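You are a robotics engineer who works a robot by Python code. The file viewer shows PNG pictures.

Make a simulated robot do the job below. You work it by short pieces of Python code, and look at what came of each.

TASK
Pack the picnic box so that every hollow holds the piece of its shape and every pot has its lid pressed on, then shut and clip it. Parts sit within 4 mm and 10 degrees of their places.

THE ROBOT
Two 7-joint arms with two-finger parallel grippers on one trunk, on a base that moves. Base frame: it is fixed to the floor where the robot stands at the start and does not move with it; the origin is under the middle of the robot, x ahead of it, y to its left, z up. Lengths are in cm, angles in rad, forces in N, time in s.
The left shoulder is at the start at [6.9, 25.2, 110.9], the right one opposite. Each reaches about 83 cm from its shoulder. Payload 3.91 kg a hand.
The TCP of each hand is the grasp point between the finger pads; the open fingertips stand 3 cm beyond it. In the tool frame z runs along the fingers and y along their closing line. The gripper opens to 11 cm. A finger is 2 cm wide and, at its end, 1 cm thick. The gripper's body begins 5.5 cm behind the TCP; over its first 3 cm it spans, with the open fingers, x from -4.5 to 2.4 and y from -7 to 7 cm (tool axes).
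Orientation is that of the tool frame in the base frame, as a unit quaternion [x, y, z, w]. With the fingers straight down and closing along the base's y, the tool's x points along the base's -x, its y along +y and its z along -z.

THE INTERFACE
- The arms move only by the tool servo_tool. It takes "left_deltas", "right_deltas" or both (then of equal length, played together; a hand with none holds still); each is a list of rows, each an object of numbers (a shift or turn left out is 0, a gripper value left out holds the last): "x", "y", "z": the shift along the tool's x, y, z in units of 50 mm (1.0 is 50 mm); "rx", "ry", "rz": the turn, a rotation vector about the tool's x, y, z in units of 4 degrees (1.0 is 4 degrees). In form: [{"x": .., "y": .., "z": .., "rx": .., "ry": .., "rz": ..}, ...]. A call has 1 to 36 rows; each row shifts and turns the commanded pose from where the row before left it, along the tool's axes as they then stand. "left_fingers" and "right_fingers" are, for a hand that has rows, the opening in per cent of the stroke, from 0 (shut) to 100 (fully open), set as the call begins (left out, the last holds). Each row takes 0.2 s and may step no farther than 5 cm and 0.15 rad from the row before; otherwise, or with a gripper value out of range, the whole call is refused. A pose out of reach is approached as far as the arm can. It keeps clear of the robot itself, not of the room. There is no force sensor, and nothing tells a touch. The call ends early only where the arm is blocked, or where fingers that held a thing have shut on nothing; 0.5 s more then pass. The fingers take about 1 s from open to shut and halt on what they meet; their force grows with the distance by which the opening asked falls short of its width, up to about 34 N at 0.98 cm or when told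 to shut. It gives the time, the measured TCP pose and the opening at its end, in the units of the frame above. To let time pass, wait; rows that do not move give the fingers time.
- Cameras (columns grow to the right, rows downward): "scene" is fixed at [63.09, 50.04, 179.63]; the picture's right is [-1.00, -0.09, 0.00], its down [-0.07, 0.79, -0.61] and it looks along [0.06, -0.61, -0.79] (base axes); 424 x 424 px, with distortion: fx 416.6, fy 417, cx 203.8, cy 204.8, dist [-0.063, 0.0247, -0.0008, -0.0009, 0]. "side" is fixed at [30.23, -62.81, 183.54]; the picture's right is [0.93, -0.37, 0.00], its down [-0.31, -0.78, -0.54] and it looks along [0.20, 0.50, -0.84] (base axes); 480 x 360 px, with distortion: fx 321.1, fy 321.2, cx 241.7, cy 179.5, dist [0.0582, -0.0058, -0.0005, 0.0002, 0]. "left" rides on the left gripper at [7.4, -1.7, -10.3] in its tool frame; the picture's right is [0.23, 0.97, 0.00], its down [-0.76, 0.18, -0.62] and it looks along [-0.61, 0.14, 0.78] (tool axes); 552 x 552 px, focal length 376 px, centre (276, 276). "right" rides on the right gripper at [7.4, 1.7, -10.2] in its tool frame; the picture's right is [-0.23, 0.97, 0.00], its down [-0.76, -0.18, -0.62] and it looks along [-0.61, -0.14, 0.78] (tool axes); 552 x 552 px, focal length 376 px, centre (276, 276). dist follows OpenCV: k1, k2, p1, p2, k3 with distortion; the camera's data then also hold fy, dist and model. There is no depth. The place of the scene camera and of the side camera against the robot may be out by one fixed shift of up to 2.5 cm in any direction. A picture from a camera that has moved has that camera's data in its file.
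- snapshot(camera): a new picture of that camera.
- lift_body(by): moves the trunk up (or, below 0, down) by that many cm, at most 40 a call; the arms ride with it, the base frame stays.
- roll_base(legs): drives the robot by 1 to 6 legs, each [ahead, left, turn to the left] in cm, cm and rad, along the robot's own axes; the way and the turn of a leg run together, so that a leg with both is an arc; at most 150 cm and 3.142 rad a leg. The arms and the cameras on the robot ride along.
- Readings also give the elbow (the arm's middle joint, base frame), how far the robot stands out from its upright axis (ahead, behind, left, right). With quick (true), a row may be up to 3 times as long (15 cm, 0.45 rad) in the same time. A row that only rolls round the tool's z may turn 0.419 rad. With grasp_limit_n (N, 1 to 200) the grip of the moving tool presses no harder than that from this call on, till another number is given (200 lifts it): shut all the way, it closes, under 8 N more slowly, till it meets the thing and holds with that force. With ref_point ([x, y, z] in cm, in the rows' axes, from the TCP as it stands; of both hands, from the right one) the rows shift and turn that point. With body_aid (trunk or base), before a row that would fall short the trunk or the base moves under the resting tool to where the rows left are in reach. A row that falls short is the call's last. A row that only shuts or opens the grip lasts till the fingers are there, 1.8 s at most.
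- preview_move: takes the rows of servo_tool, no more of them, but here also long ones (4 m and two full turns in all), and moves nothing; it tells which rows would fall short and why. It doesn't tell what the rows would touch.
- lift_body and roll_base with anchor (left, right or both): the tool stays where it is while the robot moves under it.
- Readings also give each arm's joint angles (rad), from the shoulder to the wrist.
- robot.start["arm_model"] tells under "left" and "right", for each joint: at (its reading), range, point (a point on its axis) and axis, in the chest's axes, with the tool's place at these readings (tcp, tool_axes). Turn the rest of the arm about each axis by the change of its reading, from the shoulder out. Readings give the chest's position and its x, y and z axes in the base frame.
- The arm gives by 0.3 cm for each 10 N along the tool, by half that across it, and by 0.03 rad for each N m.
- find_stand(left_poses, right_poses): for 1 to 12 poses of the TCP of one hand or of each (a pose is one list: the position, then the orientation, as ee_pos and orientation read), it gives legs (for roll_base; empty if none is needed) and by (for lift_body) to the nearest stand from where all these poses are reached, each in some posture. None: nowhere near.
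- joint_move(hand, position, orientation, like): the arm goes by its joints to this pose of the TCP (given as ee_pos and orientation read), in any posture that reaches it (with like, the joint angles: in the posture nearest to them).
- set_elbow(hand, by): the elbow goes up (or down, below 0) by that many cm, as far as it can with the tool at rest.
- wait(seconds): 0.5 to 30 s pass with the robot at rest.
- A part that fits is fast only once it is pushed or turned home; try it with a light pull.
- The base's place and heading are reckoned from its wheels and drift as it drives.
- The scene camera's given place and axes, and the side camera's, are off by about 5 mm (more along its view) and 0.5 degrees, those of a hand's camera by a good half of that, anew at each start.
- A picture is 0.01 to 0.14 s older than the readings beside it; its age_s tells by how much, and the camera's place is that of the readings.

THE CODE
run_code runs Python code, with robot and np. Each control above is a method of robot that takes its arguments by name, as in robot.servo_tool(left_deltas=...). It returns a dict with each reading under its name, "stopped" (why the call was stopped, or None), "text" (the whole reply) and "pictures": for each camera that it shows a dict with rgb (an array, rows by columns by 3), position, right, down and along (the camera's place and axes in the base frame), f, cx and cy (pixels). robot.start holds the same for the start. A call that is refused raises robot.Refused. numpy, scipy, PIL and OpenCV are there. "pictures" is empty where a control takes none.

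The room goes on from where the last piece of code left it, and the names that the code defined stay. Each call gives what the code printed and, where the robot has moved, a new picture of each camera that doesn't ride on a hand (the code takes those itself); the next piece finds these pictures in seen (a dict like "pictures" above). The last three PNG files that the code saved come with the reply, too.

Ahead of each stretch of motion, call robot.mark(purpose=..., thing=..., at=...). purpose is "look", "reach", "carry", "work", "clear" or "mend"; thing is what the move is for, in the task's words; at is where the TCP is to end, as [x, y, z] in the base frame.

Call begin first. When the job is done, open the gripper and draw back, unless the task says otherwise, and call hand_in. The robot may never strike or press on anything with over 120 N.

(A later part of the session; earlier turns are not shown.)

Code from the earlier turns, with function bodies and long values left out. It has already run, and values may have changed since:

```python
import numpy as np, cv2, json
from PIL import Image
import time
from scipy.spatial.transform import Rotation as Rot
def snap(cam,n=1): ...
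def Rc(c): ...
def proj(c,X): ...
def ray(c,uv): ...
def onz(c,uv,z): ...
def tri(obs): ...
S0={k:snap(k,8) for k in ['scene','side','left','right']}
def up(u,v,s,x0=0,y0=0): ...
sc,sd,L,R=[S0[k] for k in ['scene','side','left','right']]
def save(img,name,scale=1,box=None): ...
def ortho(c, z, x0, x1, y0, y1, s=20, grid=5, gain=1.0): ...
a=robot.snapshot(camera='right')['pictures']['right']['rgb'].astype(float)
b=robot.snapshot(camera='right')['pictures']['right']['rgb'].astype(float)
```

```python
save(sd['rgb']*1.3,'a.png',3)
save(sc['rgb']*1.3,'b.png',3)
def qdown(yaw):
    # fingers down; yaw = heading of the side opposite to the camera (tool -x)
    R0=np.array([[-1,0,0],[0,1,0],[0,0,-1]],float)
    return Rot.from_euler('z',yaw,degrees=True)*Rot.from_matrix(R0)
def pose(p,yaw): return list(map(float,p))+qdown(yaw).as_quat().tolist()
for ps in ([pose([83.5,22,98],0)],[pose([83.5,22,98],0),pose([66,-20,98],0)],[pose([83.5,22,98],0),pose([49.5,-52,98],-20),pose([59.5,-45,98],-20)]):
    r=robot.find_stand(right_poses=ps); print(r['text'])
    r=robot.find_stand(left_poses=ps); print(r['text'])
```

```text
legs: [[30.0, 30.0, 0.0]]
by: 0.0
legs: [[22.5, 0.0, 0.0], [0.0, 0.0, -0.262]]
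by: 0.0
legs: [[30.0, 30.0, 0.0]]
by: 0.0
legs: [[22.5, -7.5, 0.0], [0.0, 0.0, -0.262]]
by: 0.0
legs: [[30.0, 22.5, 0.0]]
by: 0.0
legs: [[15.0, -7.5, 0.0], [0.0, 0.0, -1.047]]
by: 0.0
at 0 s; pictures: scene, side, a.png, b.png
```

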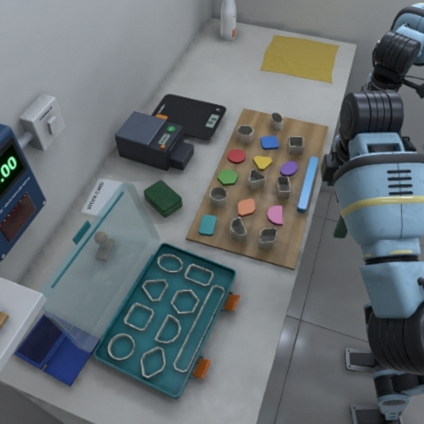

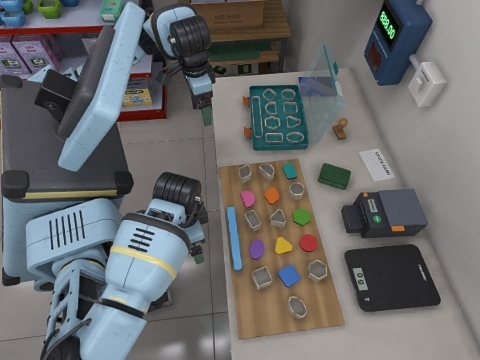

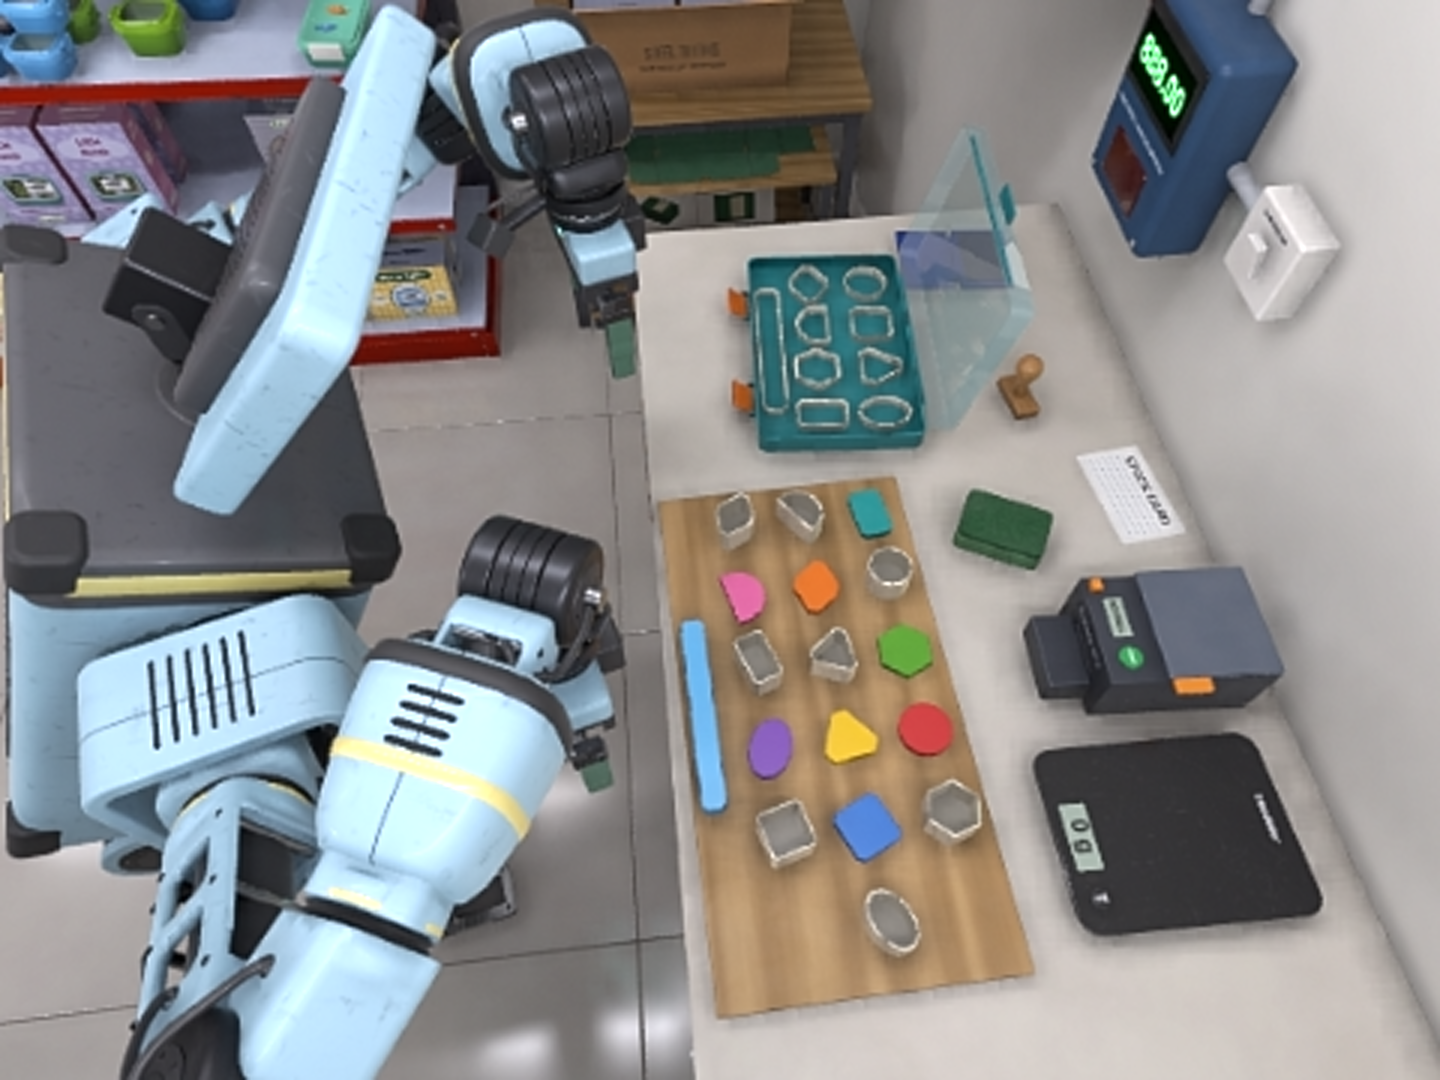

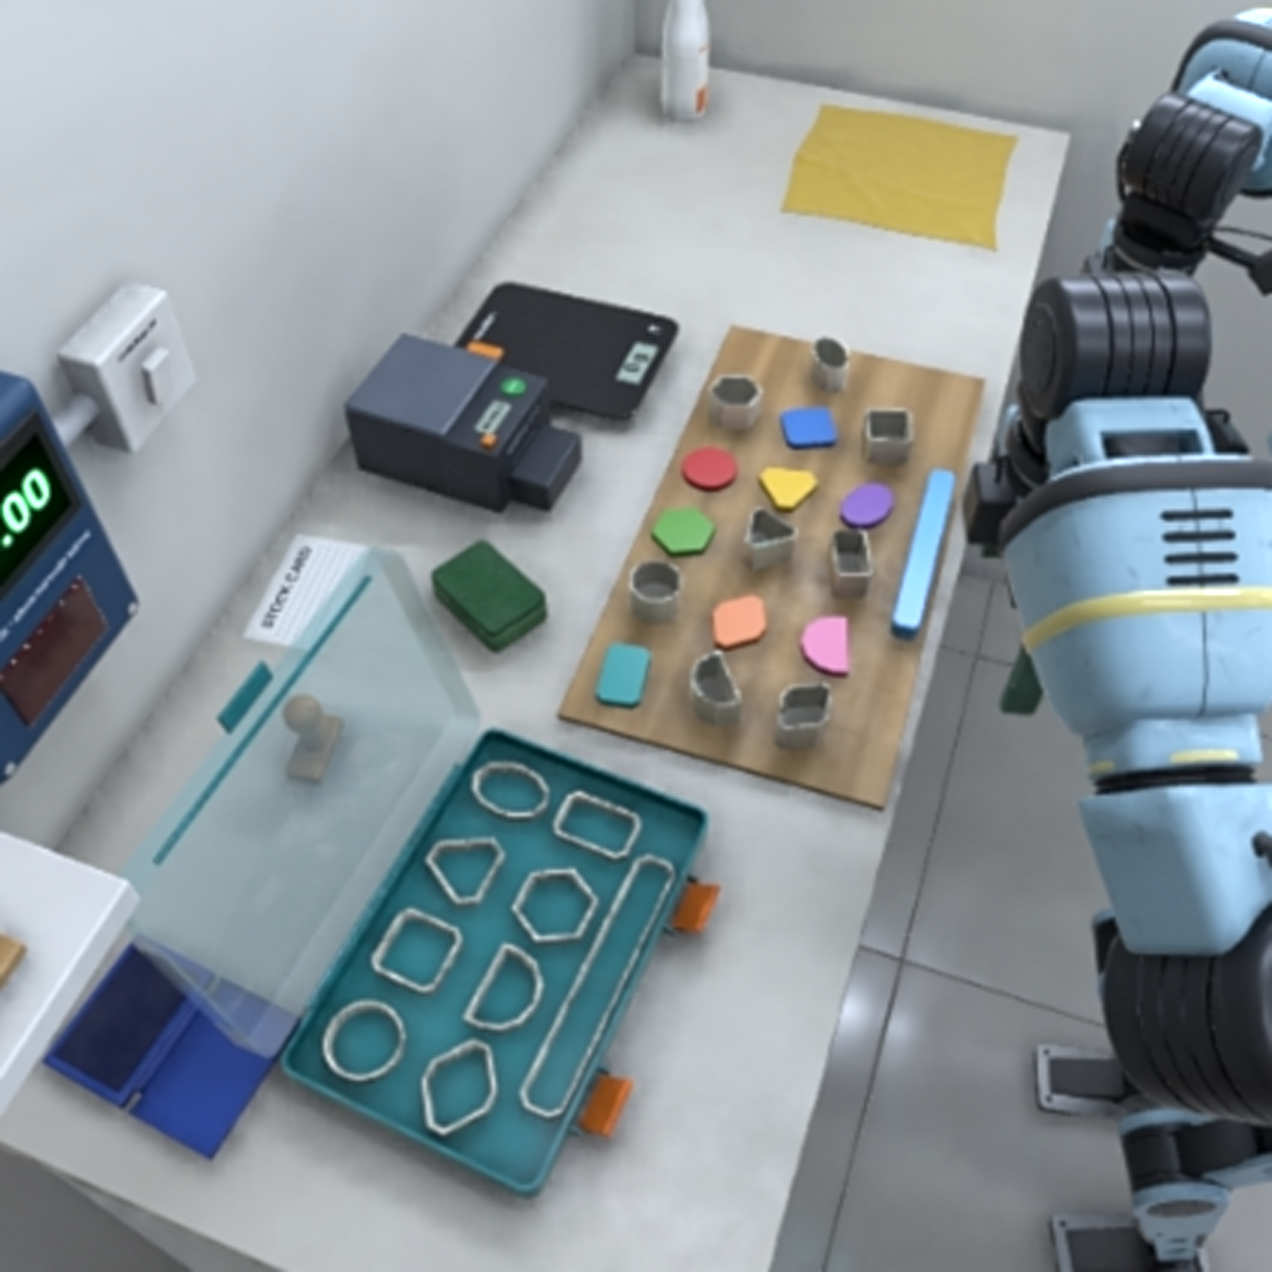

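```python
print('toe',onz(sc,up(1040,1075,3),1.5),onz(sc,up(1055,1240,3),1.5),onz(sd,up(512,890,3),1.5))
for z in (110,120,130,140,150): 
    X=onz(sc,up(135,892,3),z); X2=onz(sc,up(0,1090,3),z); print(z,X.round(1),X2.round(1),(X[:2]@[0.97,-0.243]).round(1))
print('rect pot corner',tri([(L,up(12,188,5,0,60)),(R,up(1103,418,4,130,190))]))
save(ortho(L,91.3,42,74,-24,0,40,gain=1.4),'a.png')
save(ortho(R,91.3,36,60,-52,-12,35,gain=1.2),'b.png')
save(ortho(L,91.7,57,83,-5,33,35,gain=1.5),'c.png')
```

```text
toe [  7.73157162 -11.07509314   1.5       ] [ 7.96584223 10.82950786  1.5       ] [  9.36537223 -10.91057741   1.5       ]
110 [ 95.   20.1 110. ] [ 98.8  32.5 110. ] 87.3
120 [ 90.4  24.4 120. ] [ 93.7  35.  120. ] 81.8
130 [ 85.9  28.7 130. ] [ 88.5  37.5 130. ] 76.3
140 [ 81.3  33.  140. ] [ 83.4  40.  140. ] 70.8
150 [ 76.7  37.3 150. ] [ 78.3  42.6 150. ] 65.3
rect pot corner (array([ 49.7104546 , -22.8869134 ,  94.08905906]), [[1.7, -1.9], [-0.7, 2.2]])
at 0 s; pictures: a.png, b.png, c.png
```

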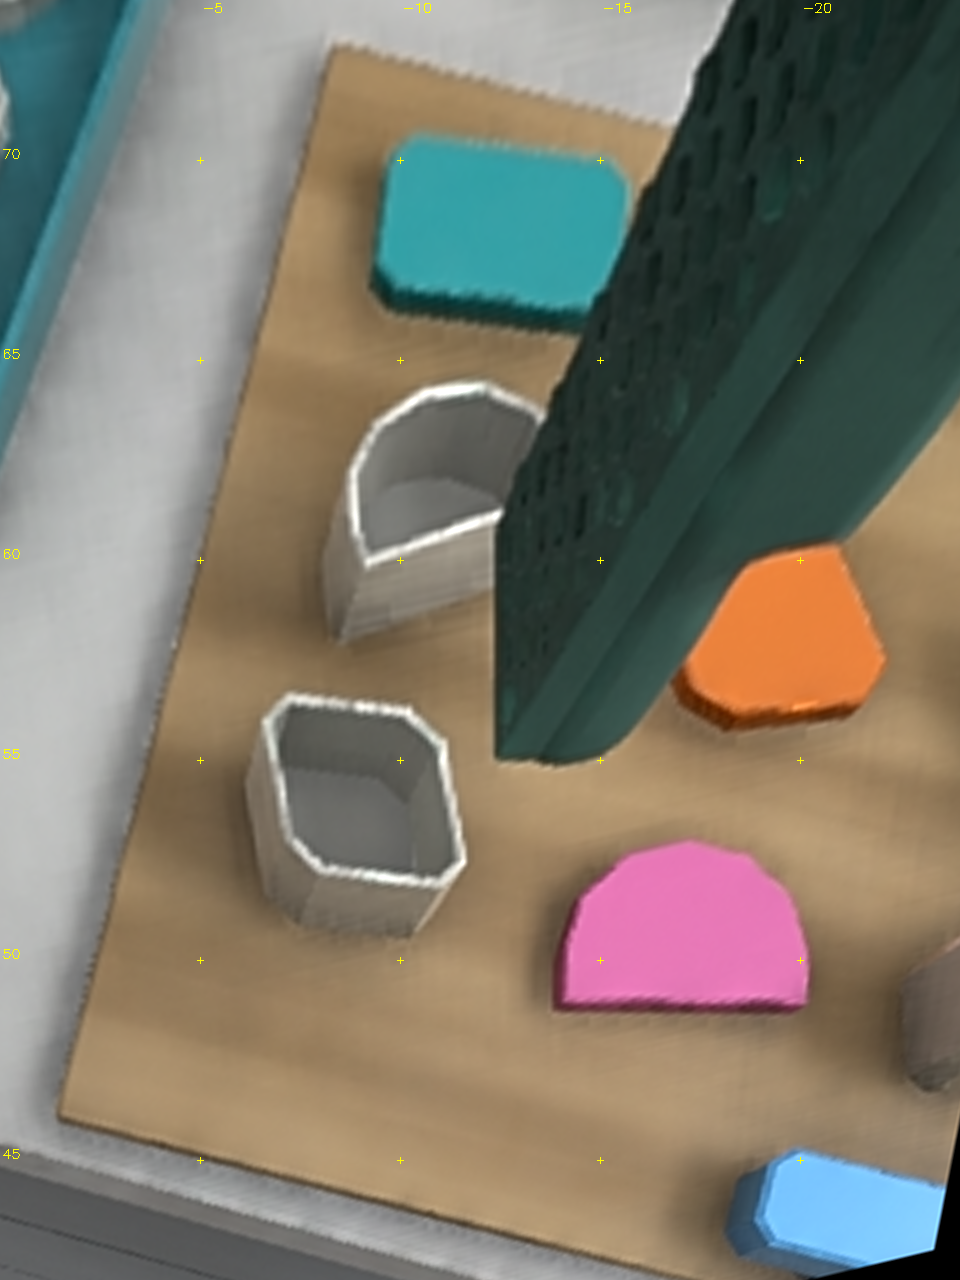

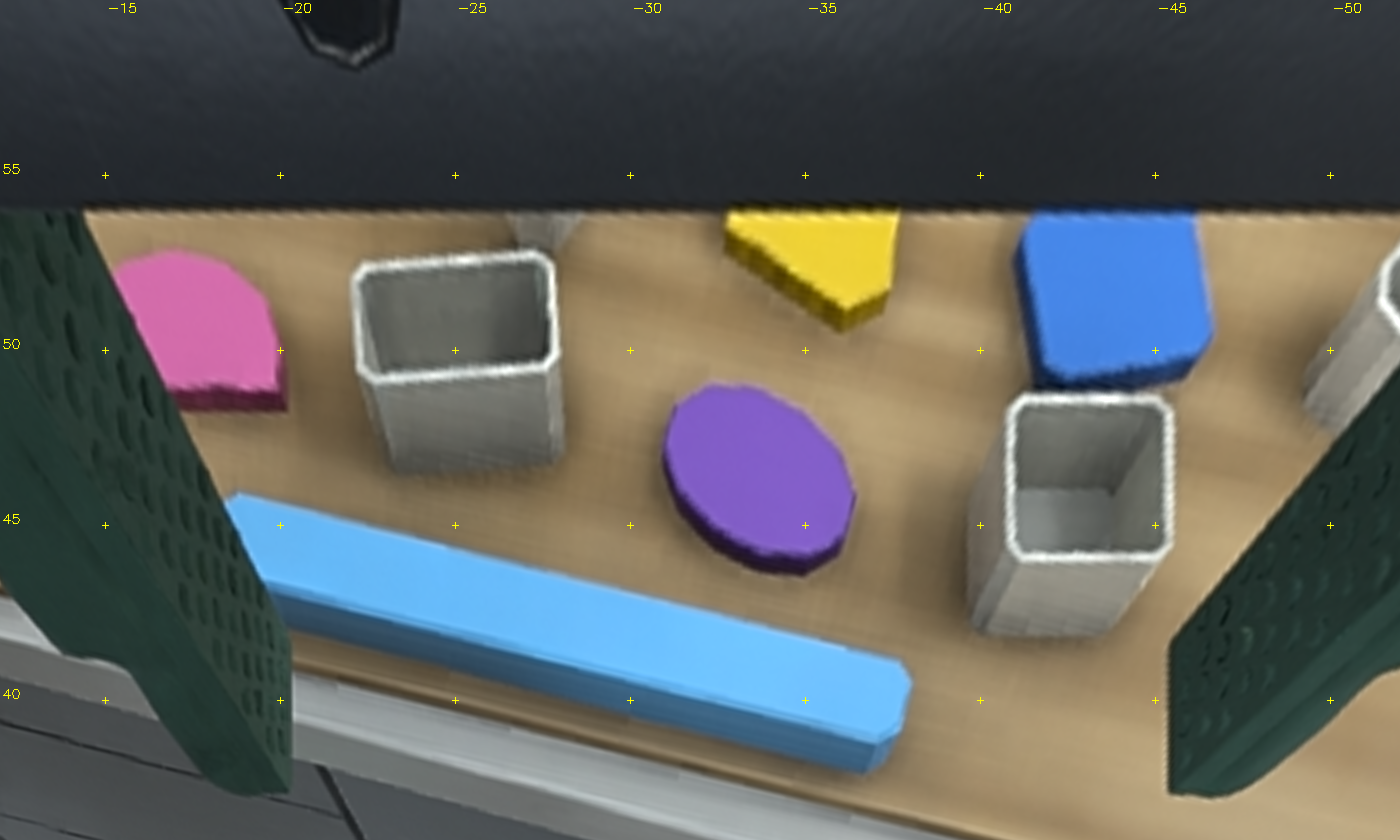

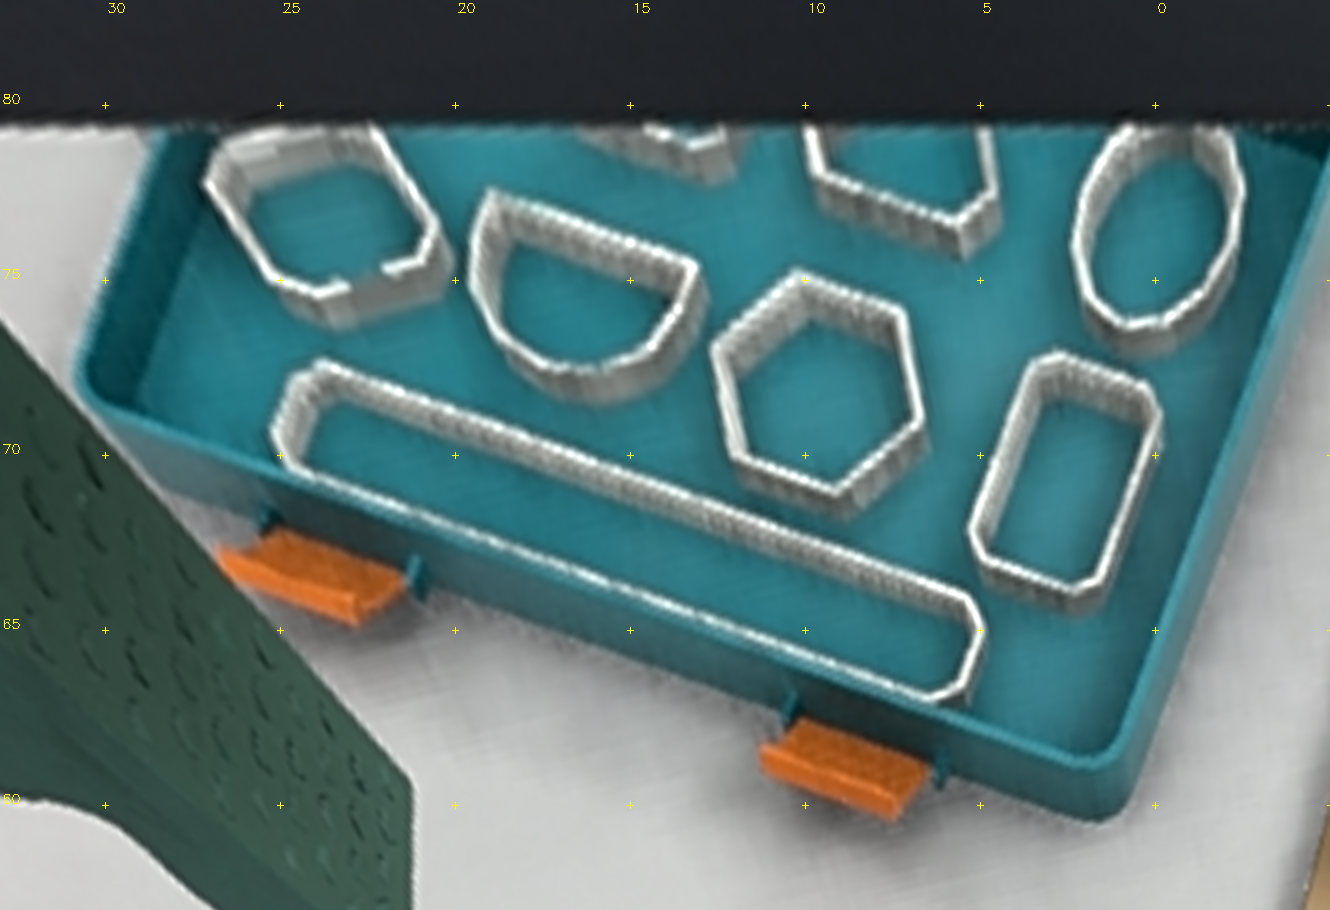

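```python
src = r'''
import numpy as np, cv2
from scipy.spatial.transform import Rotation as Rot
from scipy.ndimage import map_coordinates, gaussian_filter1d
NSEG={'circle':32,'oval':32}
def from_lines(ang,d):
    n=np.stack([np.cos(ang),np.sin(ang)],1); m=np.roll(n,1,0); e=np.roll(d,1)
    det=m[:,0]*n[:,1]-m[:,1]*n[:,0]
    return np.stack([(e*n[:,1]-d*m[:,1])/det,(m[:,0]*d-n[:,0]*e)/det],1)   # vertex k = start of edge k
def to_lines(V):
    E=np.roll(V,-1,0)-V; ang=np.arctan2(-E[:,0],E[:,1]); d=V[:,0]*np.cos(ang)+V[:,1]*np.sin(ang); return ang,d
def lines(sh,p):
    r=np.radians
    if sh in('square','rect','bar'):
        if sh=='square': A,B,c=p[0],p[0],p[1]
        else: A,B,c=p
        k=(A+B-c)/2**.5
        return r(np.arange(8)*45.),np.array([A,k,B,k,A,k,B,k])
    if sh=='tri': return r(np.arange(6)*60.),np.array([p[1],p[0]]*3)
    if sh=='hex': return r(np.arange(6)*60.),np.full(6,p[0])
    if sh=='diamond':
        f=p[0]; return np.array([0,f,np.pi/2,np.pi-f,np.pi,np.pi+f,1.5*np.pi,2*np.pi-f]),np.array([p[2],p[1],p[3],p[1]]*2)
    if sh=='circle':
        t=np.arange(NSEG[sh])*2*np.pi/NSEG[sh]; return to_lines(p[0]*np.stack([np.cos(t),np.sin(t)],1))
    if sh=='oval':
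        t=np.arange(NSEG[sh])*2*np.pi/NSEG[sh]; return to_lines(np.stack([p[0]*np.cos(t),p[1]*np.sin(t)],1))
    if sh=='D':
        t=np.pi/2+np.arange(9)*np.pi/8; return to_lines(np.stack([p[0]/2+p[0]*np.cos(t),p[1]*np.sin(t)],1))
def poly(sh,p,off=0.):
    a,d=lines(sh,p); return from_lines(a,d+off)
def Rz(a): c,s=np.cos(a),np.sin(a); return np.array([[c,-s,0],[s,c,0],[0,0,1.]])
def rv(v): return cv2.Rodrigues(np.asarray(v,float))[0]
'''
open('geo.py','w').write(src); exec(src)
SH=['circle','square','tri','oval','diamond','D','hex','rect']
PR={}; PRI={}
def setp(k,v,s=None):
    PR[k]=np.array(v,float).ravel()
    if s is not None: PRI[k]=(PR[k].copy(),np.broadcast_to(np.array(s,float),PR[k].shape).copy())
d2r=np.radians
setp('s_circle',[2.35],.3);setp('s_square',[2.15,.4],.2);setp('s_tri',[1.75,2.65],.3);setp('s_oval',[2.7,1.8],.3)
setp('s_diamond',[d2r(38),2.0,2.1,2.75],[.1,.3,.3,.3]);setp('s_D',[3.3,2.7],.3);setp('s_hex',[2.2],.3);setp('s_rect',[2.65,1.65,.4],.2);setp('s_bar',[1.2,9.8,.5],[.3,.5,.2])
setp('zb',[90.4],1);setp('hl',[.9],.3);setp('hp',[3.8],.6);setp('hb',[2.0],.6);setp('zr',[91.6],1)
setp('ol',[.38],.2);setp('or',[.35],.2);setp('op',[-.08],.001)
setp('cam_left',np.zeros(6),[.005]*3+[.3]*3);setp('cam_right',np.zeros(6),[.005]*3+[.3]*3)
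setp('cam_scene',np.zeros(6),[.009]*3+[.5,.5,1]);setp('cam_side',np.zeros(6),[.009]*3+[.5,.5,1]);setp('shift',[0,-.6,-.3],1.3)
lid0={'rect':(68.3,-12.4,86),'hex':(64,-29.2,20),'circle':(62,-37.6,0),'diamond':(58.4,-19,38),'tri':(54.3,-36.1,85),'square':(52.2,-43.9,12),'D':(50.9,-17.1,180),'oval':(46.6,-33.8,52)}
pot0={'circle':(66.2,-20.9,0),'hex':(59.8,-46,2),'D':(60.6,-10.9,197),'tri':(56.4,-27.8,55),'oval':(50,-52.5,105),'diamond':(52.9,-8.6,40),'rect':(48.4,-25.4,93),'square':(44.3,-41.8,0)}
ring0={'circle':(83.8,21.3),'square':(81.3,14.1),'tri':(78.4,7.2),'oval':(76.4,0),'diamond':(76.7,23.7),'D':(74.3,16.6),'hex':(71.7,9.6),'rect':(69.2,2.5),'bar':(67.7,15)}
for k,v in lid0.items(): setp('lid_'+k,[v[0],v[1],d2r(v[2])],[2,2,.5])
for k,v in pot0.items(): setp('pot_'+k,[v[0],v[1],d2r(v[2])],[2,2,.5])
for k,v in ring0.items(): setp('ring_'+k,[v[0],v[1],d2r(-19)],[2,2,.5])
setp('bar_bar',[41.8,-28,d2r(-14)],[2,2,.5])
for k in('lid_circle','pot_circle','ring_circle'): PRI[k][1][2]=.001
IMG=[]
def addimg(c,epoch):
    c['id']=len(IMG); c['epoch']=epoch; c['R0']=Rc(c); IMG.append(c)
    if c['name'] in('left','right'): setp('img%d'%c['id'],np.zeros(6),[.0012]*3+[.03]*3)
    return c
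def cam_keys(c):
    k=['cam_'+c['name']]
    k.append('img%d'%c['id'] if c['name'] in('left','right') else 'shift')
    if 'ep%d'%c['epoch'] in PR: k.append('ep%d'%c['epoch'])
    return k
def cam_pose(c,p=None):
    p=p or PR
    m=p['cam_'+c['name']]; Rw=c['R0'].T; o=np.asarray(c['position'])+Rw@m[3:]; Rw=Rw@rv(m[:3])
    if c['name'] in('left','right'):
        e=p.get('img%d'%c['id'],np.zeros(6)); o=o+e[3:]; Rw=rv(e[:3])@Rw
    else: o=o+p['shift']
    k='ep%d'%c['epoch']
    if k in p:
        e=p[k]; Q=Rz(e[2]); c0=np.array([60,-10,0.]); o=Q@(o-c0)+c0+[e[0],e[1],0]; Rw=Q@Rw
    return o,Rw
def cc(c):
    o,Rw=cam_pose(c); d=dict(c); d['position']=o; d['right'],d['down'],d['along']=Rw.T; return d
# features: (name, offset key, z function)
def feat(obj,f,p=None):
    p=p or PR
    kind,sh=obj.split('_')[:2]
    if kind=='lid': off=p['ol'][0]; z=p['zb'][0]+(p['hl'][0] if f=='top' else 0)
    elif kind=='pot': off=p['op'][0] if f=='rim' else 0; z=p['zb'][0]+(p['hp'][0] if f in('rim','top') else 0)
    elif kind=='bar': off=0; z=p['zb'][0]+(p['hb'][0] if f=='top' else 0)
    elif kind=='ring': off=p['or'][0]; z=p['zr'][0]-(1.2 if f=='bot' else 0)
    elif kind=='set': off=p['ol'][0] if sh!='bar' else 0; z=p[obj][3]-(0 if f=='top' else (p['hl'][0] if sh!='bar' else p['hb'][0]))
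    V=poly(sh,p['s_'+sh],off); q=p[obj]
    V=V@Rz(q[2])[:2,:2].T+q[:2]
    return np.c_[V,np.full(len(V),z)]
def obj_keys(obj):
    kind,sh=obj.split('_')[:2]
    return [obj,'s_'+sh]+{'lid':['ol','zb','hl'],'pot':['op','zb','hp'],'bar':['zb','hb'],'ring':['or','zr'],'set':['ol','hl']}[kind]
FE={'lid':['top','bot'],'pot':['rim'],'bar':['top','bot'],'ring':['rim'],'set':['top']}
LIVE=['lid_'+s for s in SH]+['pot_'+s for s in SH]+['ring_'+s for s in SH+['bar']]+['bar_bar']
def overlay(c,s=2,box=None,objs=None,gain=1.2,pts=True,extra=None):
    C=cc(c); H,W=c['rgb'].shape[:2]; box=box or (0,0,W,H)
    box=(max(0,int(box[0])),max(0,int(box[1])),min(W,int(box[2])),min(H,int(box[3])))
    im=cv2.resize(c['rgb'][box[1]:box[3],box[0]:box[2]].astype(np.float32),None,fx=s,fy=s,interpolation=cv2.INTER_CUBIC)
    im=np.ascontiguousarray(np.clip(im*gain,0,255).astype(np.uint8))
    tr=lambda uv:np.round(((uv-np.array(box[:2])+.5)*s-.5)*16).astype(np.int32)
    Vs=[feat(o,f) for o in (LIVE if objs is None else objs) for f in FE[o.split('_')[0]][:1]]+list(extra or [])
    for V in Vs:
        if ((V-C['position'])@C['along']).min()<3: continue
        uv=proj(C,V)
        if np.abs(uv).max()<3000: cv2.polylines(im,[tr(uv)],True,(255,0,0),1,cv2.LINE_AA,4)
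    if pts:
        for g in c.get('obs',[]):
            for uv in g['uv']: cv2.circle(im,tuple(map(int,tr(uv))),16,(0,255,0),-1,cv2.LINE_AA,4)
    return im
for k in ['scene','side','left','right']: 
    S0[k]['w']=11.0; addimg(S0[k],0)
save(np.hstack([overlay(sc,4,(85,95,335,405)),overlay(sd,4,(205,40,355,350))]),'a.png')
save(overlay(L,3,(0,0,440,380)),'b.png')
save(overlay(R,3,(100,170,500,370)),'c.png')
```

```text
at 0 s; pictures: a.png, b.png, c.png
```

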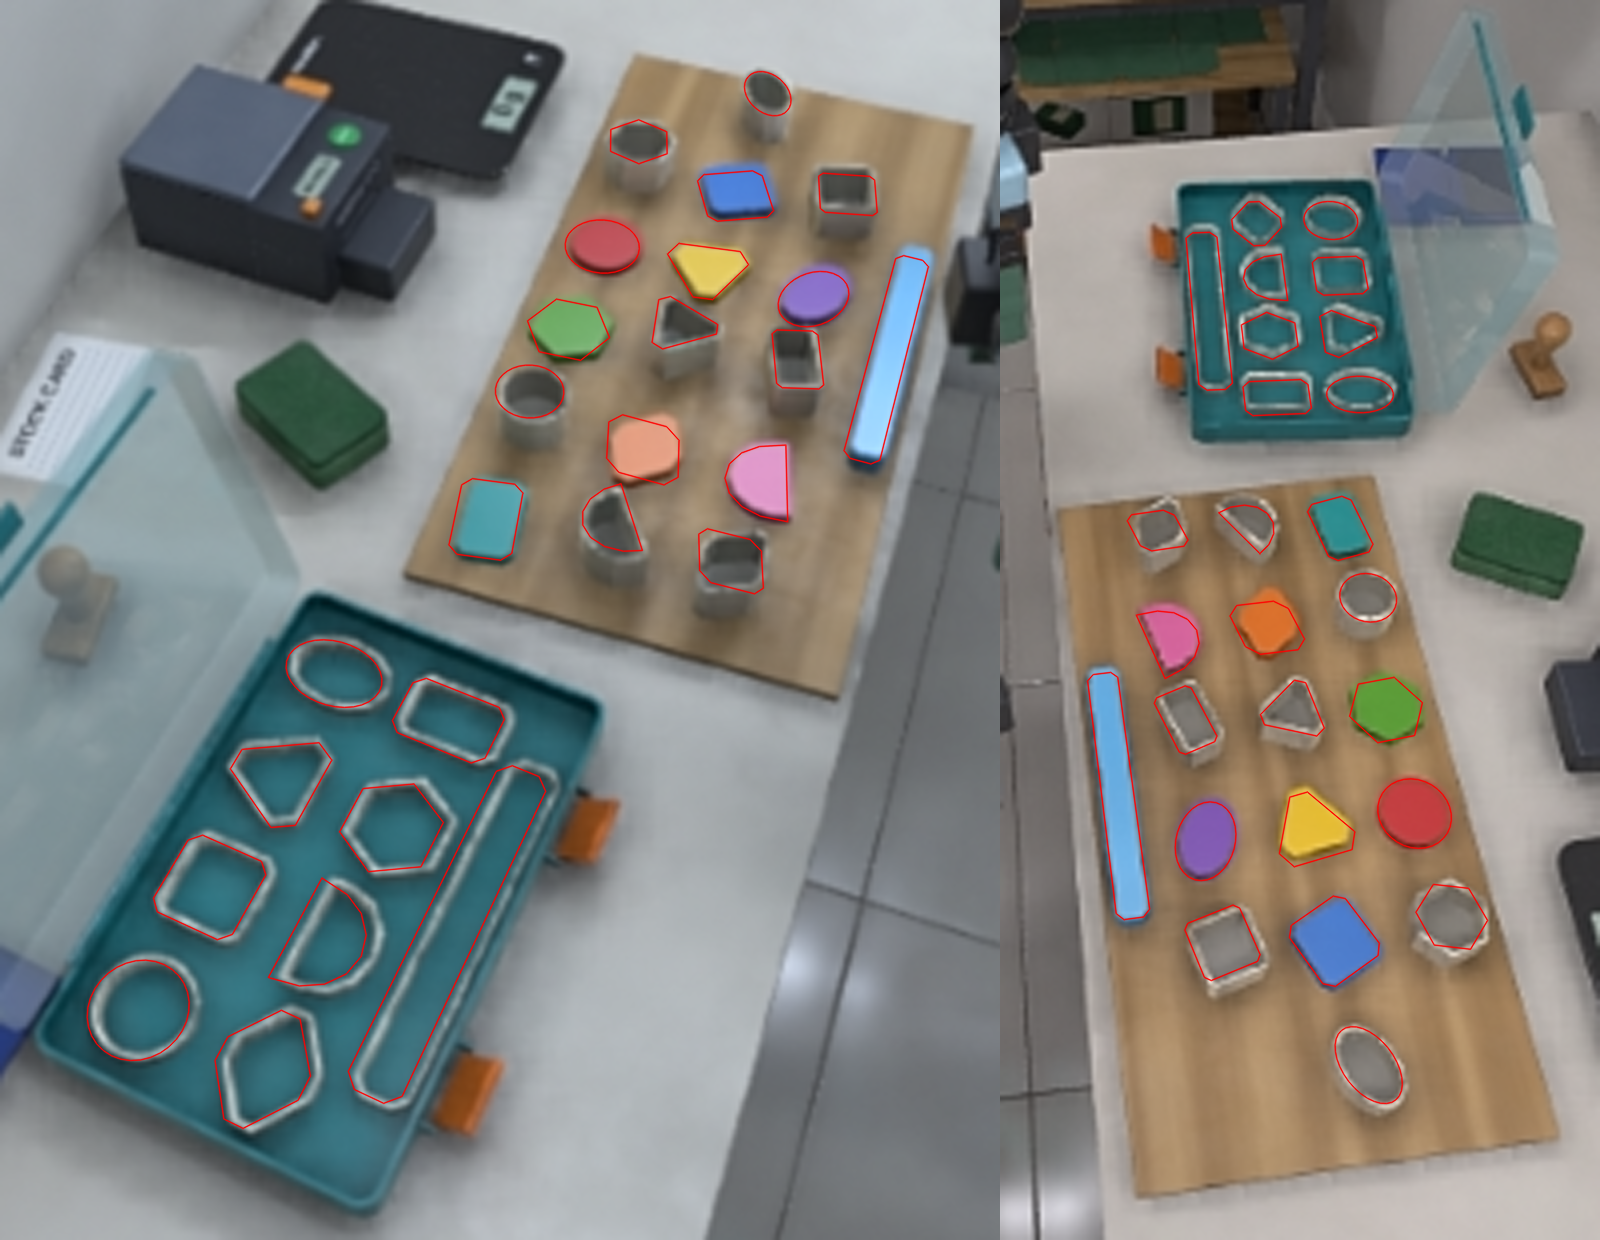

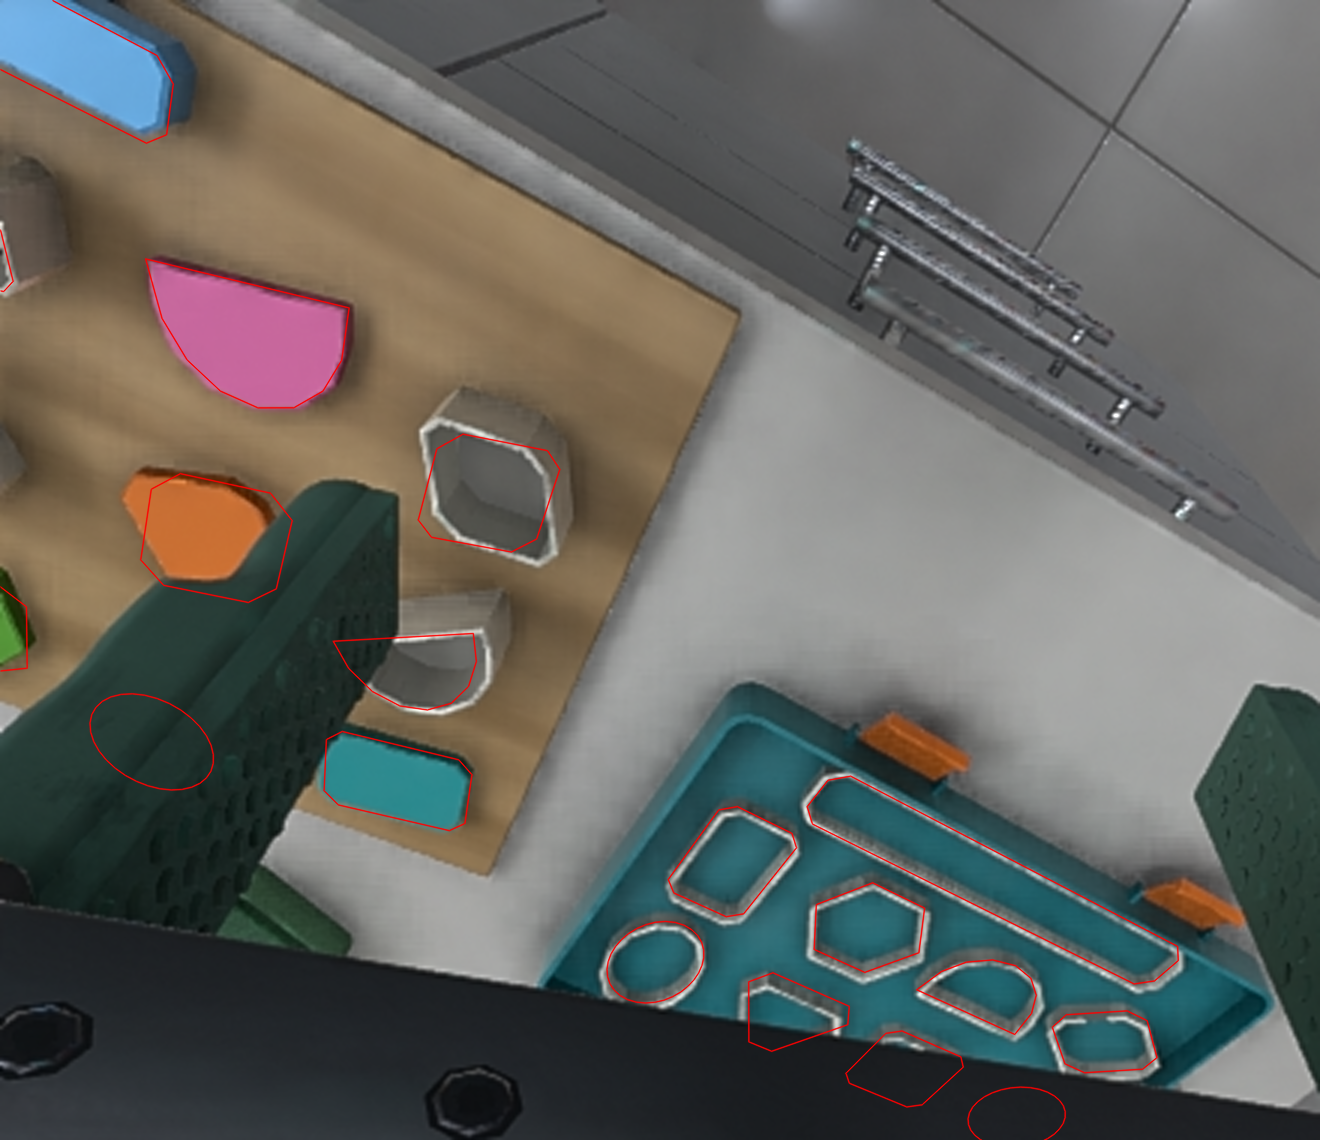

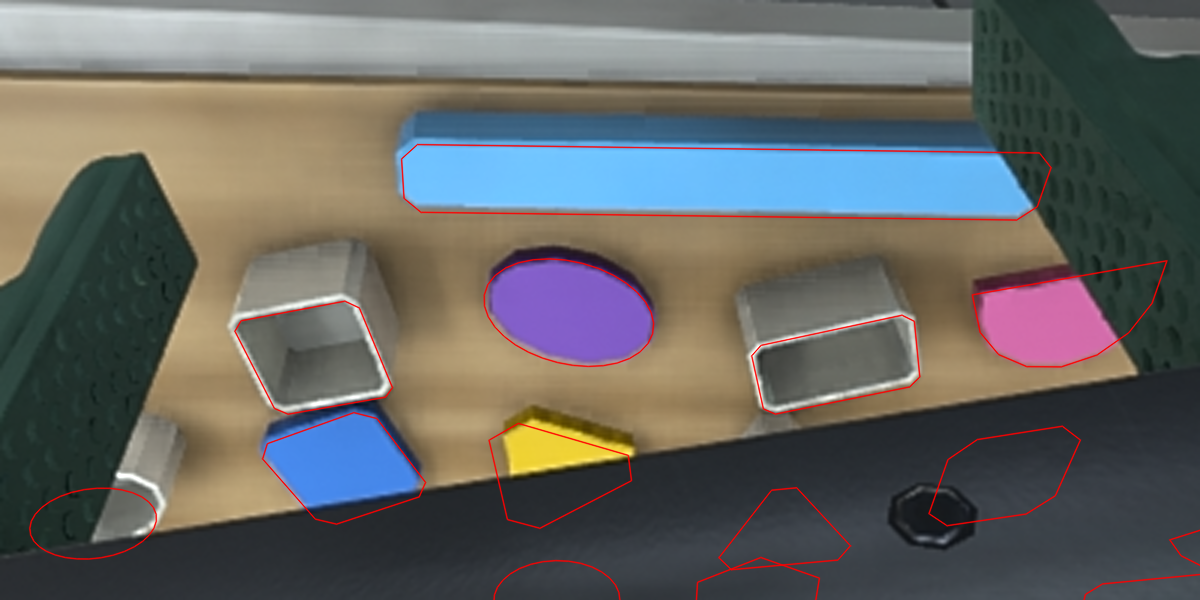

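```python
setp('lid_diamond',[58.4,-19,d2r(-38)],[2,2,.5]); setp('pot_diamond',[52.9,-8.6,d2r(-42)],[2,2,.5])
setp('pot_hex',[59.6,-46,d2r(30)],[2,2,.5]); setp('lid_hex',[64,-29.2,d2r(38)],[2,2,.5])
PR['s_tri'][:]=[1.65,2.45]; PR['s_diamond'][:]=[d2r(38),1.85,2.05,2.65]; PR['ol'][:]=.33
def TCP(c):
    h=c['name']
    # tool pose from the camera's reported place
    Rt=c['R0'].T@MOUNT[h][1].T; return np.asarray(c['position'])-Rt@MOUNT[h][0],Rt
MOUNT={}
for h in('left','right'):
    Rt=Rot.from_quat(robot.start[h+'_orientation']).as_matrix(); pt=np.array(robot.start[h+'_ee_pos'])
    MOUNT[h]=(Rt.T@(S0[h]['position']-pt),Rt.T@S0[h]['R0'].T)
print(MOUNT); print(L['r'].keys())
def handmask(c):
    m=np.zeros(c['rgb'].shape[:2],np.uint8)
    if c['name'] in('left','right'):
        P_=np.array([[0,299],[552,384],[552,552],[0,552]] if c['name']=='left' else [[0,365],[552,280],[552,552],[0,552]],np.int32)
        cv2.fillPoly(m,[P_],1)
        pt,Rt=TCP(c); C=cc(c); w=c['w']/2
        for s in(1,-1):
            F=np.array([[x*k,s*(w+y),z] for x in(-1,1) for (k,z,t) in((1.15,3.1,1.15),(1.6,-5.5,2.4)) for y in(-.1,t)])
            uv=proj(C,F@Rt.T+pt); cv2.fillConvexPoly(m,cv2.convexHull(np.round(uv).astype(np.int32)),1)
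    for Pm in c.get('masks',[]): cv2.fillPoly(m,[np.round(np.asarray(Pm)).astype(np.int32)],1)
    m[:1]=1;m[-1:]=1;m[:,:1]=1;m[:,-1:]=1
    return cv2.dilate(m,np.ones((7,7),np.uint8))>0
def occluded(o,X,objs,me,mar=.12):
    hit=np.zeros(len(X),bool); D=X-o
    for ob in objs:
        kind=ob.split('_')[0]
        if ob==me or kind=='ring': continue
        V=feat(ob,'top'); z1=V[0,2]; z0=PR['zb'][0]
        a,d=to_lines(V[:,:2]); N=np.c_[np.cos(a),np.sin(a),0*a]; N=np.r_[N,[[0,0,1],[0,0,-1]]]; d=np.r_[d+mar,z1+mar,-z0]
        den=D@N.T; num=d-N@o
        with np.errstate(all='ignore'): t=num/den
        tin=np.where(den<0,t,-np.inf).max(1); tout=np.where(den>0,t,np.inf).min(1)
        hit|=(tin<tout)&(tin<1)&(tout>0)
    return hit
def measure(c,rng=3.,objs=None,only=None):
    objs=list(objs or c.get('objs') or LIVE); c['objs']=objs
    C=cc(c); o=C['position']; mask=handmask(c); H,W=mask.shape; rgb=c['rgb'].astype(np.float32); out=[]
    ts=np.arange(-rng-3,rng+3.01,.25)
    for ob in objs:
        if (only and ob not in only) or ob in c.get('skip',[]): continue
        kind,sh=ob.split('_')[:2]
        for f in FE[kind]:
            if f=='bot' and c['name'] in('scene','side'): continue
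            V=feat(ob,f)
            if ((V-o)@C['along']).min()<4: continue
            uvV=proj(C,V); n=len(V); Xs=[];ks=[]
            if uvV[:,0].max()<0 or uvV[:,0].min()>W or uvV[:,1].max()<0 or uvV[:,1].min()>H: continue
            dist=np.linalg.norm(V.mean(0)-o)
            if c['name'] in('left','right') and dist>68: continue
            step=max(1.5,min(6,(np.ptp(uvV,axis=0).max())/25))
            for k in range(n):
                A,B=V[k],V[(k+1)%n]; l=np.linalg.norm(uvV[k]-uvV[(k+1)%n]); nn=np.array([(B-A)[1],-(B-A)[0],0])
                if f=='bot':
                    if nn@(o-A)<=0: continue
                    e=uvV[(k+1)%n]-uvV[k]; e/=np.linalg.norm(e); dd=proj(C,A+[0,0,.9])-uvV[k]
                    if abs(dd[0]*e[1]-dd[1]*e[0])<3.5: continue
                mg=0 if n>10 else min(1.5,l*.3)
                m=min(40,max(1,int((l-2*mg)/step))); s=(mg+(np.arange(m)+.5)/m*(l-2*mg))/l
                Xs.append(A+s[:,None]*(B-A)); ks+= [k]*m
            if not Xs: continue
            X=np.concatenate(Xs); ks=np.array(ks); uv=proj(C,X)
            ok=(uv[:,0]>0)&(uv[:,0]<W-1)&(uv[:,1]>0)&(uv[:,1]<H-1)
            ok[ok]&=~mask[np.round(uv[ok,1]).astype(int),np.round(uv[ok,0]).astype(int)]
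            ok&=~occluded(o,X,objs,ob,max(.1,2.5*dist/c['f']) if c['name'] in('left','right') else .2)
            if ok.sum()<3: continue
            X,ks,uv=X[ok],ks[ok],uv[ok]
            E=V[(ks+1)%n]-V[ks]; E/=np.linalg.norm(E,axis=1)[:,None]; Nw=np.c_[E[:,1],-E[:,0],0*ks]
            e=proj(C,X+.01*E)-uv; e/=np.linalg.norm(e,axis=1)[:,None]; nrm=np.c_[e[:,1],-e[:,0]]
            sc_=((proj(C,X+.01*Nw)-uv)*nrm).sum(1)/.01; nrm*=np.sign(sc_)[:,None]; sc_=np.abs(sc_)
            G=(uv[:,None]+ts[None,:,None]*nrm[:,None]).astype(np.float32)
            prof=cv2.remap(rgb,G[...,0],G[...,1],cv2.INTER_CUBIC)
            if f=='rim':
                g=prof.min(2); resp=np.zeros_like(g)
                d1=gaussian_filter1d(g,2.4,axis=1,order=1)*4
                for i in range(len(g)):
                    hw=max(.9,sc_[i]*(.08 if kind=='pot' else .1))
                    a_=np.interp(ts-hw,ts,d1[i]); b_=-np.interp(ts+hw,ts,d1[i])
                    resp[i]=np.sqrt(np.maximum(a_,0)*np.maximum(b_,0))
                thr=3
            else:
                d1=gaussian_filter1d(prof,2.0,axis=1,order=1)*4; resp=np.linalg.norm(d1,axis=2)
                if f=='top':
                    ci=proj(C,X-.55*Nw).astype(np.float32)[None]; col=np.median(cv2.remap(rgb,ci[...,0],ci[...,1],cv2.INTER_LINEAR)[0],0)
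                    dc=np.linalg.norm(prof-col,axis=2); din=np.roll(dc,7,1); dout=np.roll(dc,-7,1)
                    resp=resp*np.where((din<.45*dout),1,.05)
                else:
                    g=prof.sum(2); resp=resp*np.where(np.roll(g,-6,1)>np.roll(g,6,1)-40,1,.05)
                thr=6
            rr=resp*np.where(np.abs(ts)<=rng,1-.3*(ts/rng)**2,0); j=rr.argmax(1); I=np.arange(len(j))
            for _ in range(2):
                j=np.clip(j,1,len(ts)-2); j=j+(resp[I,j+1]>resp[I,j]).astype(int)-(resp[I,j-1]>resp[I,j]).astype(int)
            j=np.clip(j,1,len(ts)-2)
            a_,b_,c_=resp[I,j-1],resp[I,j],resp[I,j+1]
            ok=(b_>thr)&(b_>=a_)&(b_>=c_)&(np.abs(ts[j])<rng)&(np.minimum(a_,c_)>.5*b_)
            t=ts[j]+.25*np.clip(.5*(a_-c_)/np.minimum(a_-2*b_+c_,-1e-6),-1,1)
            u2=(uv+t[:,None]*nrm)[ok]
            if len(u2)<3: continue
            out.append(dict(obj=ob,f=f,k=ks[ok],uv=u2,d=ray(c,u2)@c['R0'].T))
    if only: out+=[g for g in c.get('obs',[]) if g['obj'] not in only]
    c['obs']=out
def gres(c,g,pose=None,V=None):
    o,Rw=pose or cam_pose(c)
    if V is None: V=feat(g['obj'],g['f'])
    Q=(V-o)@Rw; N=np.cross(Q,np.roll(Q,-1,0)); N/=np.linalg.norm(N[:,:2],axis=1)[:,None]
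    return c['f']*(N[g['k']]*g['d']).sum(1)/g['d'][:,2]
EXTRA=[]
def solve(imgs,free=None,it=3,verbose=False):
    global COV,IDX
    keys=set()
    for c in imgs:
        for g in c['obs']: keys|=set(obj_keys(g['obj']))|set(cam_keys(c))
    for ks,fn in EXTRA: keys|=set(ks)
    keys=sorted(k for k in keys if free is None or free(k)); IDX={};n=0
    for k in keys: IDX[k]=np.arange(n,n+len(PR[k])); n+=len(PR[k])
    eps=1e-5
    def pert(ks,fn):
        ix=[];vals=[]
        for k in ks:
            if k in IDX:
                for i in range(len(PR[k])):
                    PR[k][i]+=eps; vals.append(fn()); PR[k][i]-=eps; ix.append(IDX[k][i])
        return ix,vals
    for _ in range(it):
        A=np.zeros((n,n)); b=np.zeros(n); cache={}
        for k in keys:
            m,s=PRI[k]; A[IDX[k],IDX[k]]+=1/s**2; b[IDX[k]]+=(m-PR[k])/s**2
        for c in imgs:
            pose=cam_pose(c); ixc,poses=pert(cam_keys(c),lambda:cam_pose(c)); rs=[]
            for g in c['obs']:
                key=(g['obj'],g['f'])
                if key not in cache: cache[key]=(feat(*key),)+pert(obj_keys(key[0]),lambda:feat(*key))
                V,ixo,Vs=cache[key]; r=gres(c,g,pose,V); rs.append(r)
                ix=ixc+ixo
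                if not ix: continue
                J=(np.array([gres(c,g,p_,V) for p_ in poses]+[gres(c,g,pose,v) for v in Vs]).T-r[:,None])/eps
                sig=(.5 if c['name'] in('left','right') else .9)*(2 if g['f']=='bot' else 1)*max(1,(len(r)/30)**.5)
                w=1/(1+(r/solve.c)**2)/sig**2
                A[np.ix_(ix,ix)]+=J.T@(J*w[:,None]); b[ix]-=J.T@(w*r)
            c['rms']=float(np.median(np.abs(np.concatenate(rs)))) if rs else 0
        for ks,fn in EXTRA:
            r=fn(); ix,vals=pert(ks,fn)
            if ix:
                J=(np.array(vals).T-r[:,None])/eps; A[np.ix_(ix,ix)]+=J.T@J; b[ix]-=J.T@r
        dx=np.linalg.solve(A,b)
        for k in keys: PR[k]+=dx[IDX[k]]
    COV=np.linalg.inv(A)
solve.c=2.
def show(keys):
    for k in keys:
        v=PR[k].copy(); s=np.sqrt(np.diag(COV)[IDX[k]]) if k in IDX else v*np.nan
        if k.split('_')[0] in FE or k.startswith('ep'): v[2]=np.degrees(v[2]); s[2]=np.degrees(s[2])
        if k.startswith('cam_') or k.startswith('img'): v[:3]=np.degrees(v[:3]); s[:3]=np.degrees(s[:3])
        print(k,v.round(2),'+-',s.round(2))
np.set_printoptions(suppress=True,linewidth=160)
t0=time.time()
for rng,cv_ in((4,2),(3,1.5),(2.5,1),(2,.7),(2,.6)):
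    for c in IMG: measure(c,rng if c['name'] in('left','right') else min(rng,2.5))
    solve.c=cv_; solve(IMG); print([round(c['rms'],2) for c in IMG],time.time()-t0)
show(sorted(PR))
save(np.hstack([overlay(sc,4,(85,95,335,405),pts=False),overlay(sd,4,(205,40,355,350),pts=False)]),'a.png')
save(overlay(L,3,(0,0,440,380)),'b.png')
save(overlay(R,3,(100,170,500,370)),'c.png')
```

```text
{'left': (array([  7.43394773,  -1.63583794, -10.33189021]), array([[ 2.30341820e-01, -7.59461700e-01, -6.08408228e-01],
       [ 9.73109732e-01,  1.79968100e-01,  1.43766937e-01],
       [ 3.08590629e-04, -6.25163506e-01,  7.80493751e-01]])), 'right': (array([  7.32708517,   1.47483417, -10.08708517]), array([[-0.22912901, -0.76040906, -0.60768244],
       [ 0.97339275, -0.17736424, -0.14508095],
       [ 0.00253974, -0.62475594,  0.78081596]]))}
dict_keys(['stopped', 'text', 'taken'])
[0.18, 0.17, 0.14, 0.14] 0.6174652576446533
[0.15, 0.15, 0.13, 0.13] 1.1467251777648926
[0.15, 0.16, 0.13, 0.12] 1.6696224212646484
[0.15, 0.15, 0.12, 0.11] 2.222916603088379
[0.15, 0.15, 0.12, 0.11] 2.739557981491089
bar_bar [ 41.66 -28.04 -14.25] +- [0.2  0.22 0.21]
cam_left [ 0.22  0.28 -0.06 -0.11  0.06  0.5 ] +- [0.18 0.17 0.16 0.21 0.22 0.21]
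cam_right [-0.12  0.17  0.05 -0.1  -0.   -0.46] +- [0.2  0.22 0.16 0.23 0.22 0.21]
cam_scene [ 0.22 -0.2   0.72 -0.05  0.1  -0.06] +- [0.17 0.19 0.19 0.43 0.45 0.64]
cam_side [ 0.27  0.06 -0.03 -0.04  0.15  0.02] +- [0.18 0.23 0.22 0.43 0.44 0.64]
hb [1.75] +- [0.04]
hl [0.77] +- [0.03]
hp [3.25] +- [0.05]
img2 [ 0.01  0.01  0.01  0.   -0.   -0.  ] +- [0.07 0.07 0.07 0.03 0.03 0.03]
img3 [ 0.01 -0.01  0.   -0.   -0.    0.  ] +- [0.07 0.07 0.07 0.03 0.03 0.03]
lid_D [ 51.01 -16.83 178.81] +- [0.21 0.21 0.52]
lid_circle [ 61.68 -37.46  -0.  ] +- [0.26 0.25 0.06]
lid_diamond [ 58.44 -18.69 -30.6 ] +- [0.23 0.21 1.89]
lid_hex [ 63.87 -29.06  40.74] +- [0.26 0.24 5.13]
lid_oval [ 46.59 -33.68  51.48] +- [0.21 0.23 1.07]
lid_rect [ 68.11 -12.22  82.4 ] +- [0.27 0.22 0.74]
lid_square [ 51.99 -44.01  10.77] +- [0.23 0.27 0.95]
lid_tri [ 54.13 -35.6   85.25] +- [0.23 0.24 1.11]
ol [0.29] +- [0.01]
op [-0.08] +- [0.]
or [0.31] +- [0.01]
pot_D [ 60.73 -10.27 200.12] +- [0.24 0.21 0.97]
pot_circle [ 65.97 -20.67  -0.  ] +- [0.26 0.22 0.06]
pot_diamond [ 53.05  -8.37 -42.84] +- [0.21 0.2  0.68]
pot_hex [ 59.5  -45.98  34.06] +- [0.26 0.28 5.73]
pot_oval [ 49.83 -52.51 105.16] +- [0.24 0.31 3.57]
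pot_rect [ 48.75 -25.27  94.17] +- [0.21 0.21 0.68]
pot_square [ 44.45 -42.12   0.  ] +- [0.21 0.26 0.71]
pot_tri [ 56.18 -27.56  52.68] +- [0.24 0.23 3.85]
ring_D [ 73.91  16.67 -18.58] +- [0.3  0.29 0.83]
ring_bar [ 67.37  14.95 -19.68] +- [0.27 0.28 0.24]
ring_circle [ 83.66  21.04 -19.  ] +- [0.35 0.32 0.06]
ring_diamond [ 76.53  23.58 -19.01] +- [0.32 0.32 1.12]
ring_hex [ 71.53   9.65 -19.08] +- [0.28 0.26 1.17]
ring_oval [ 76.16   0.13 -20.62] +- [0.3  0.24 1.56]
ring_rect [ 69.05   2.71 -19.95] +- [0.27 0.24 0.73]
ring_square [ 81.15  14.08 -19.91] +- [0.33 0.29 2.47]
ring_tri [ 78.67   7.09 -19.64] +- [0.32 0.26 1.39]
s_D [3.41 2.83] +- [0.03 0.03]
s_bar [1.2  9.9  0.49] +- [0.01 0.07 0.04]
s_circle [2.35] +- [0.03]
s_diamond [0.63 1.99 2.06 2.82] +- [0.01 0.02 0.03 0.04]
s_hex [2.32] +- [0.02]
s_oval [2.7  1.81] +- [0.03 0.02]
s_rect [2.69 1.59 0.39] +- [0.02 0.01 0.04]
s_square [2.19 0.4 ] +- [0.02 0.04]
s_tri [1.75 2.54] +- [0.02 0.04]
shift [-0.28 -0.67 -1.2 ] +- [0.47 0.48 0.58]
zb [90.61] +- [0.29]
zr [91.89] +- [0.29]
at 0 s; pictures: a.png, b.png, c.png
```

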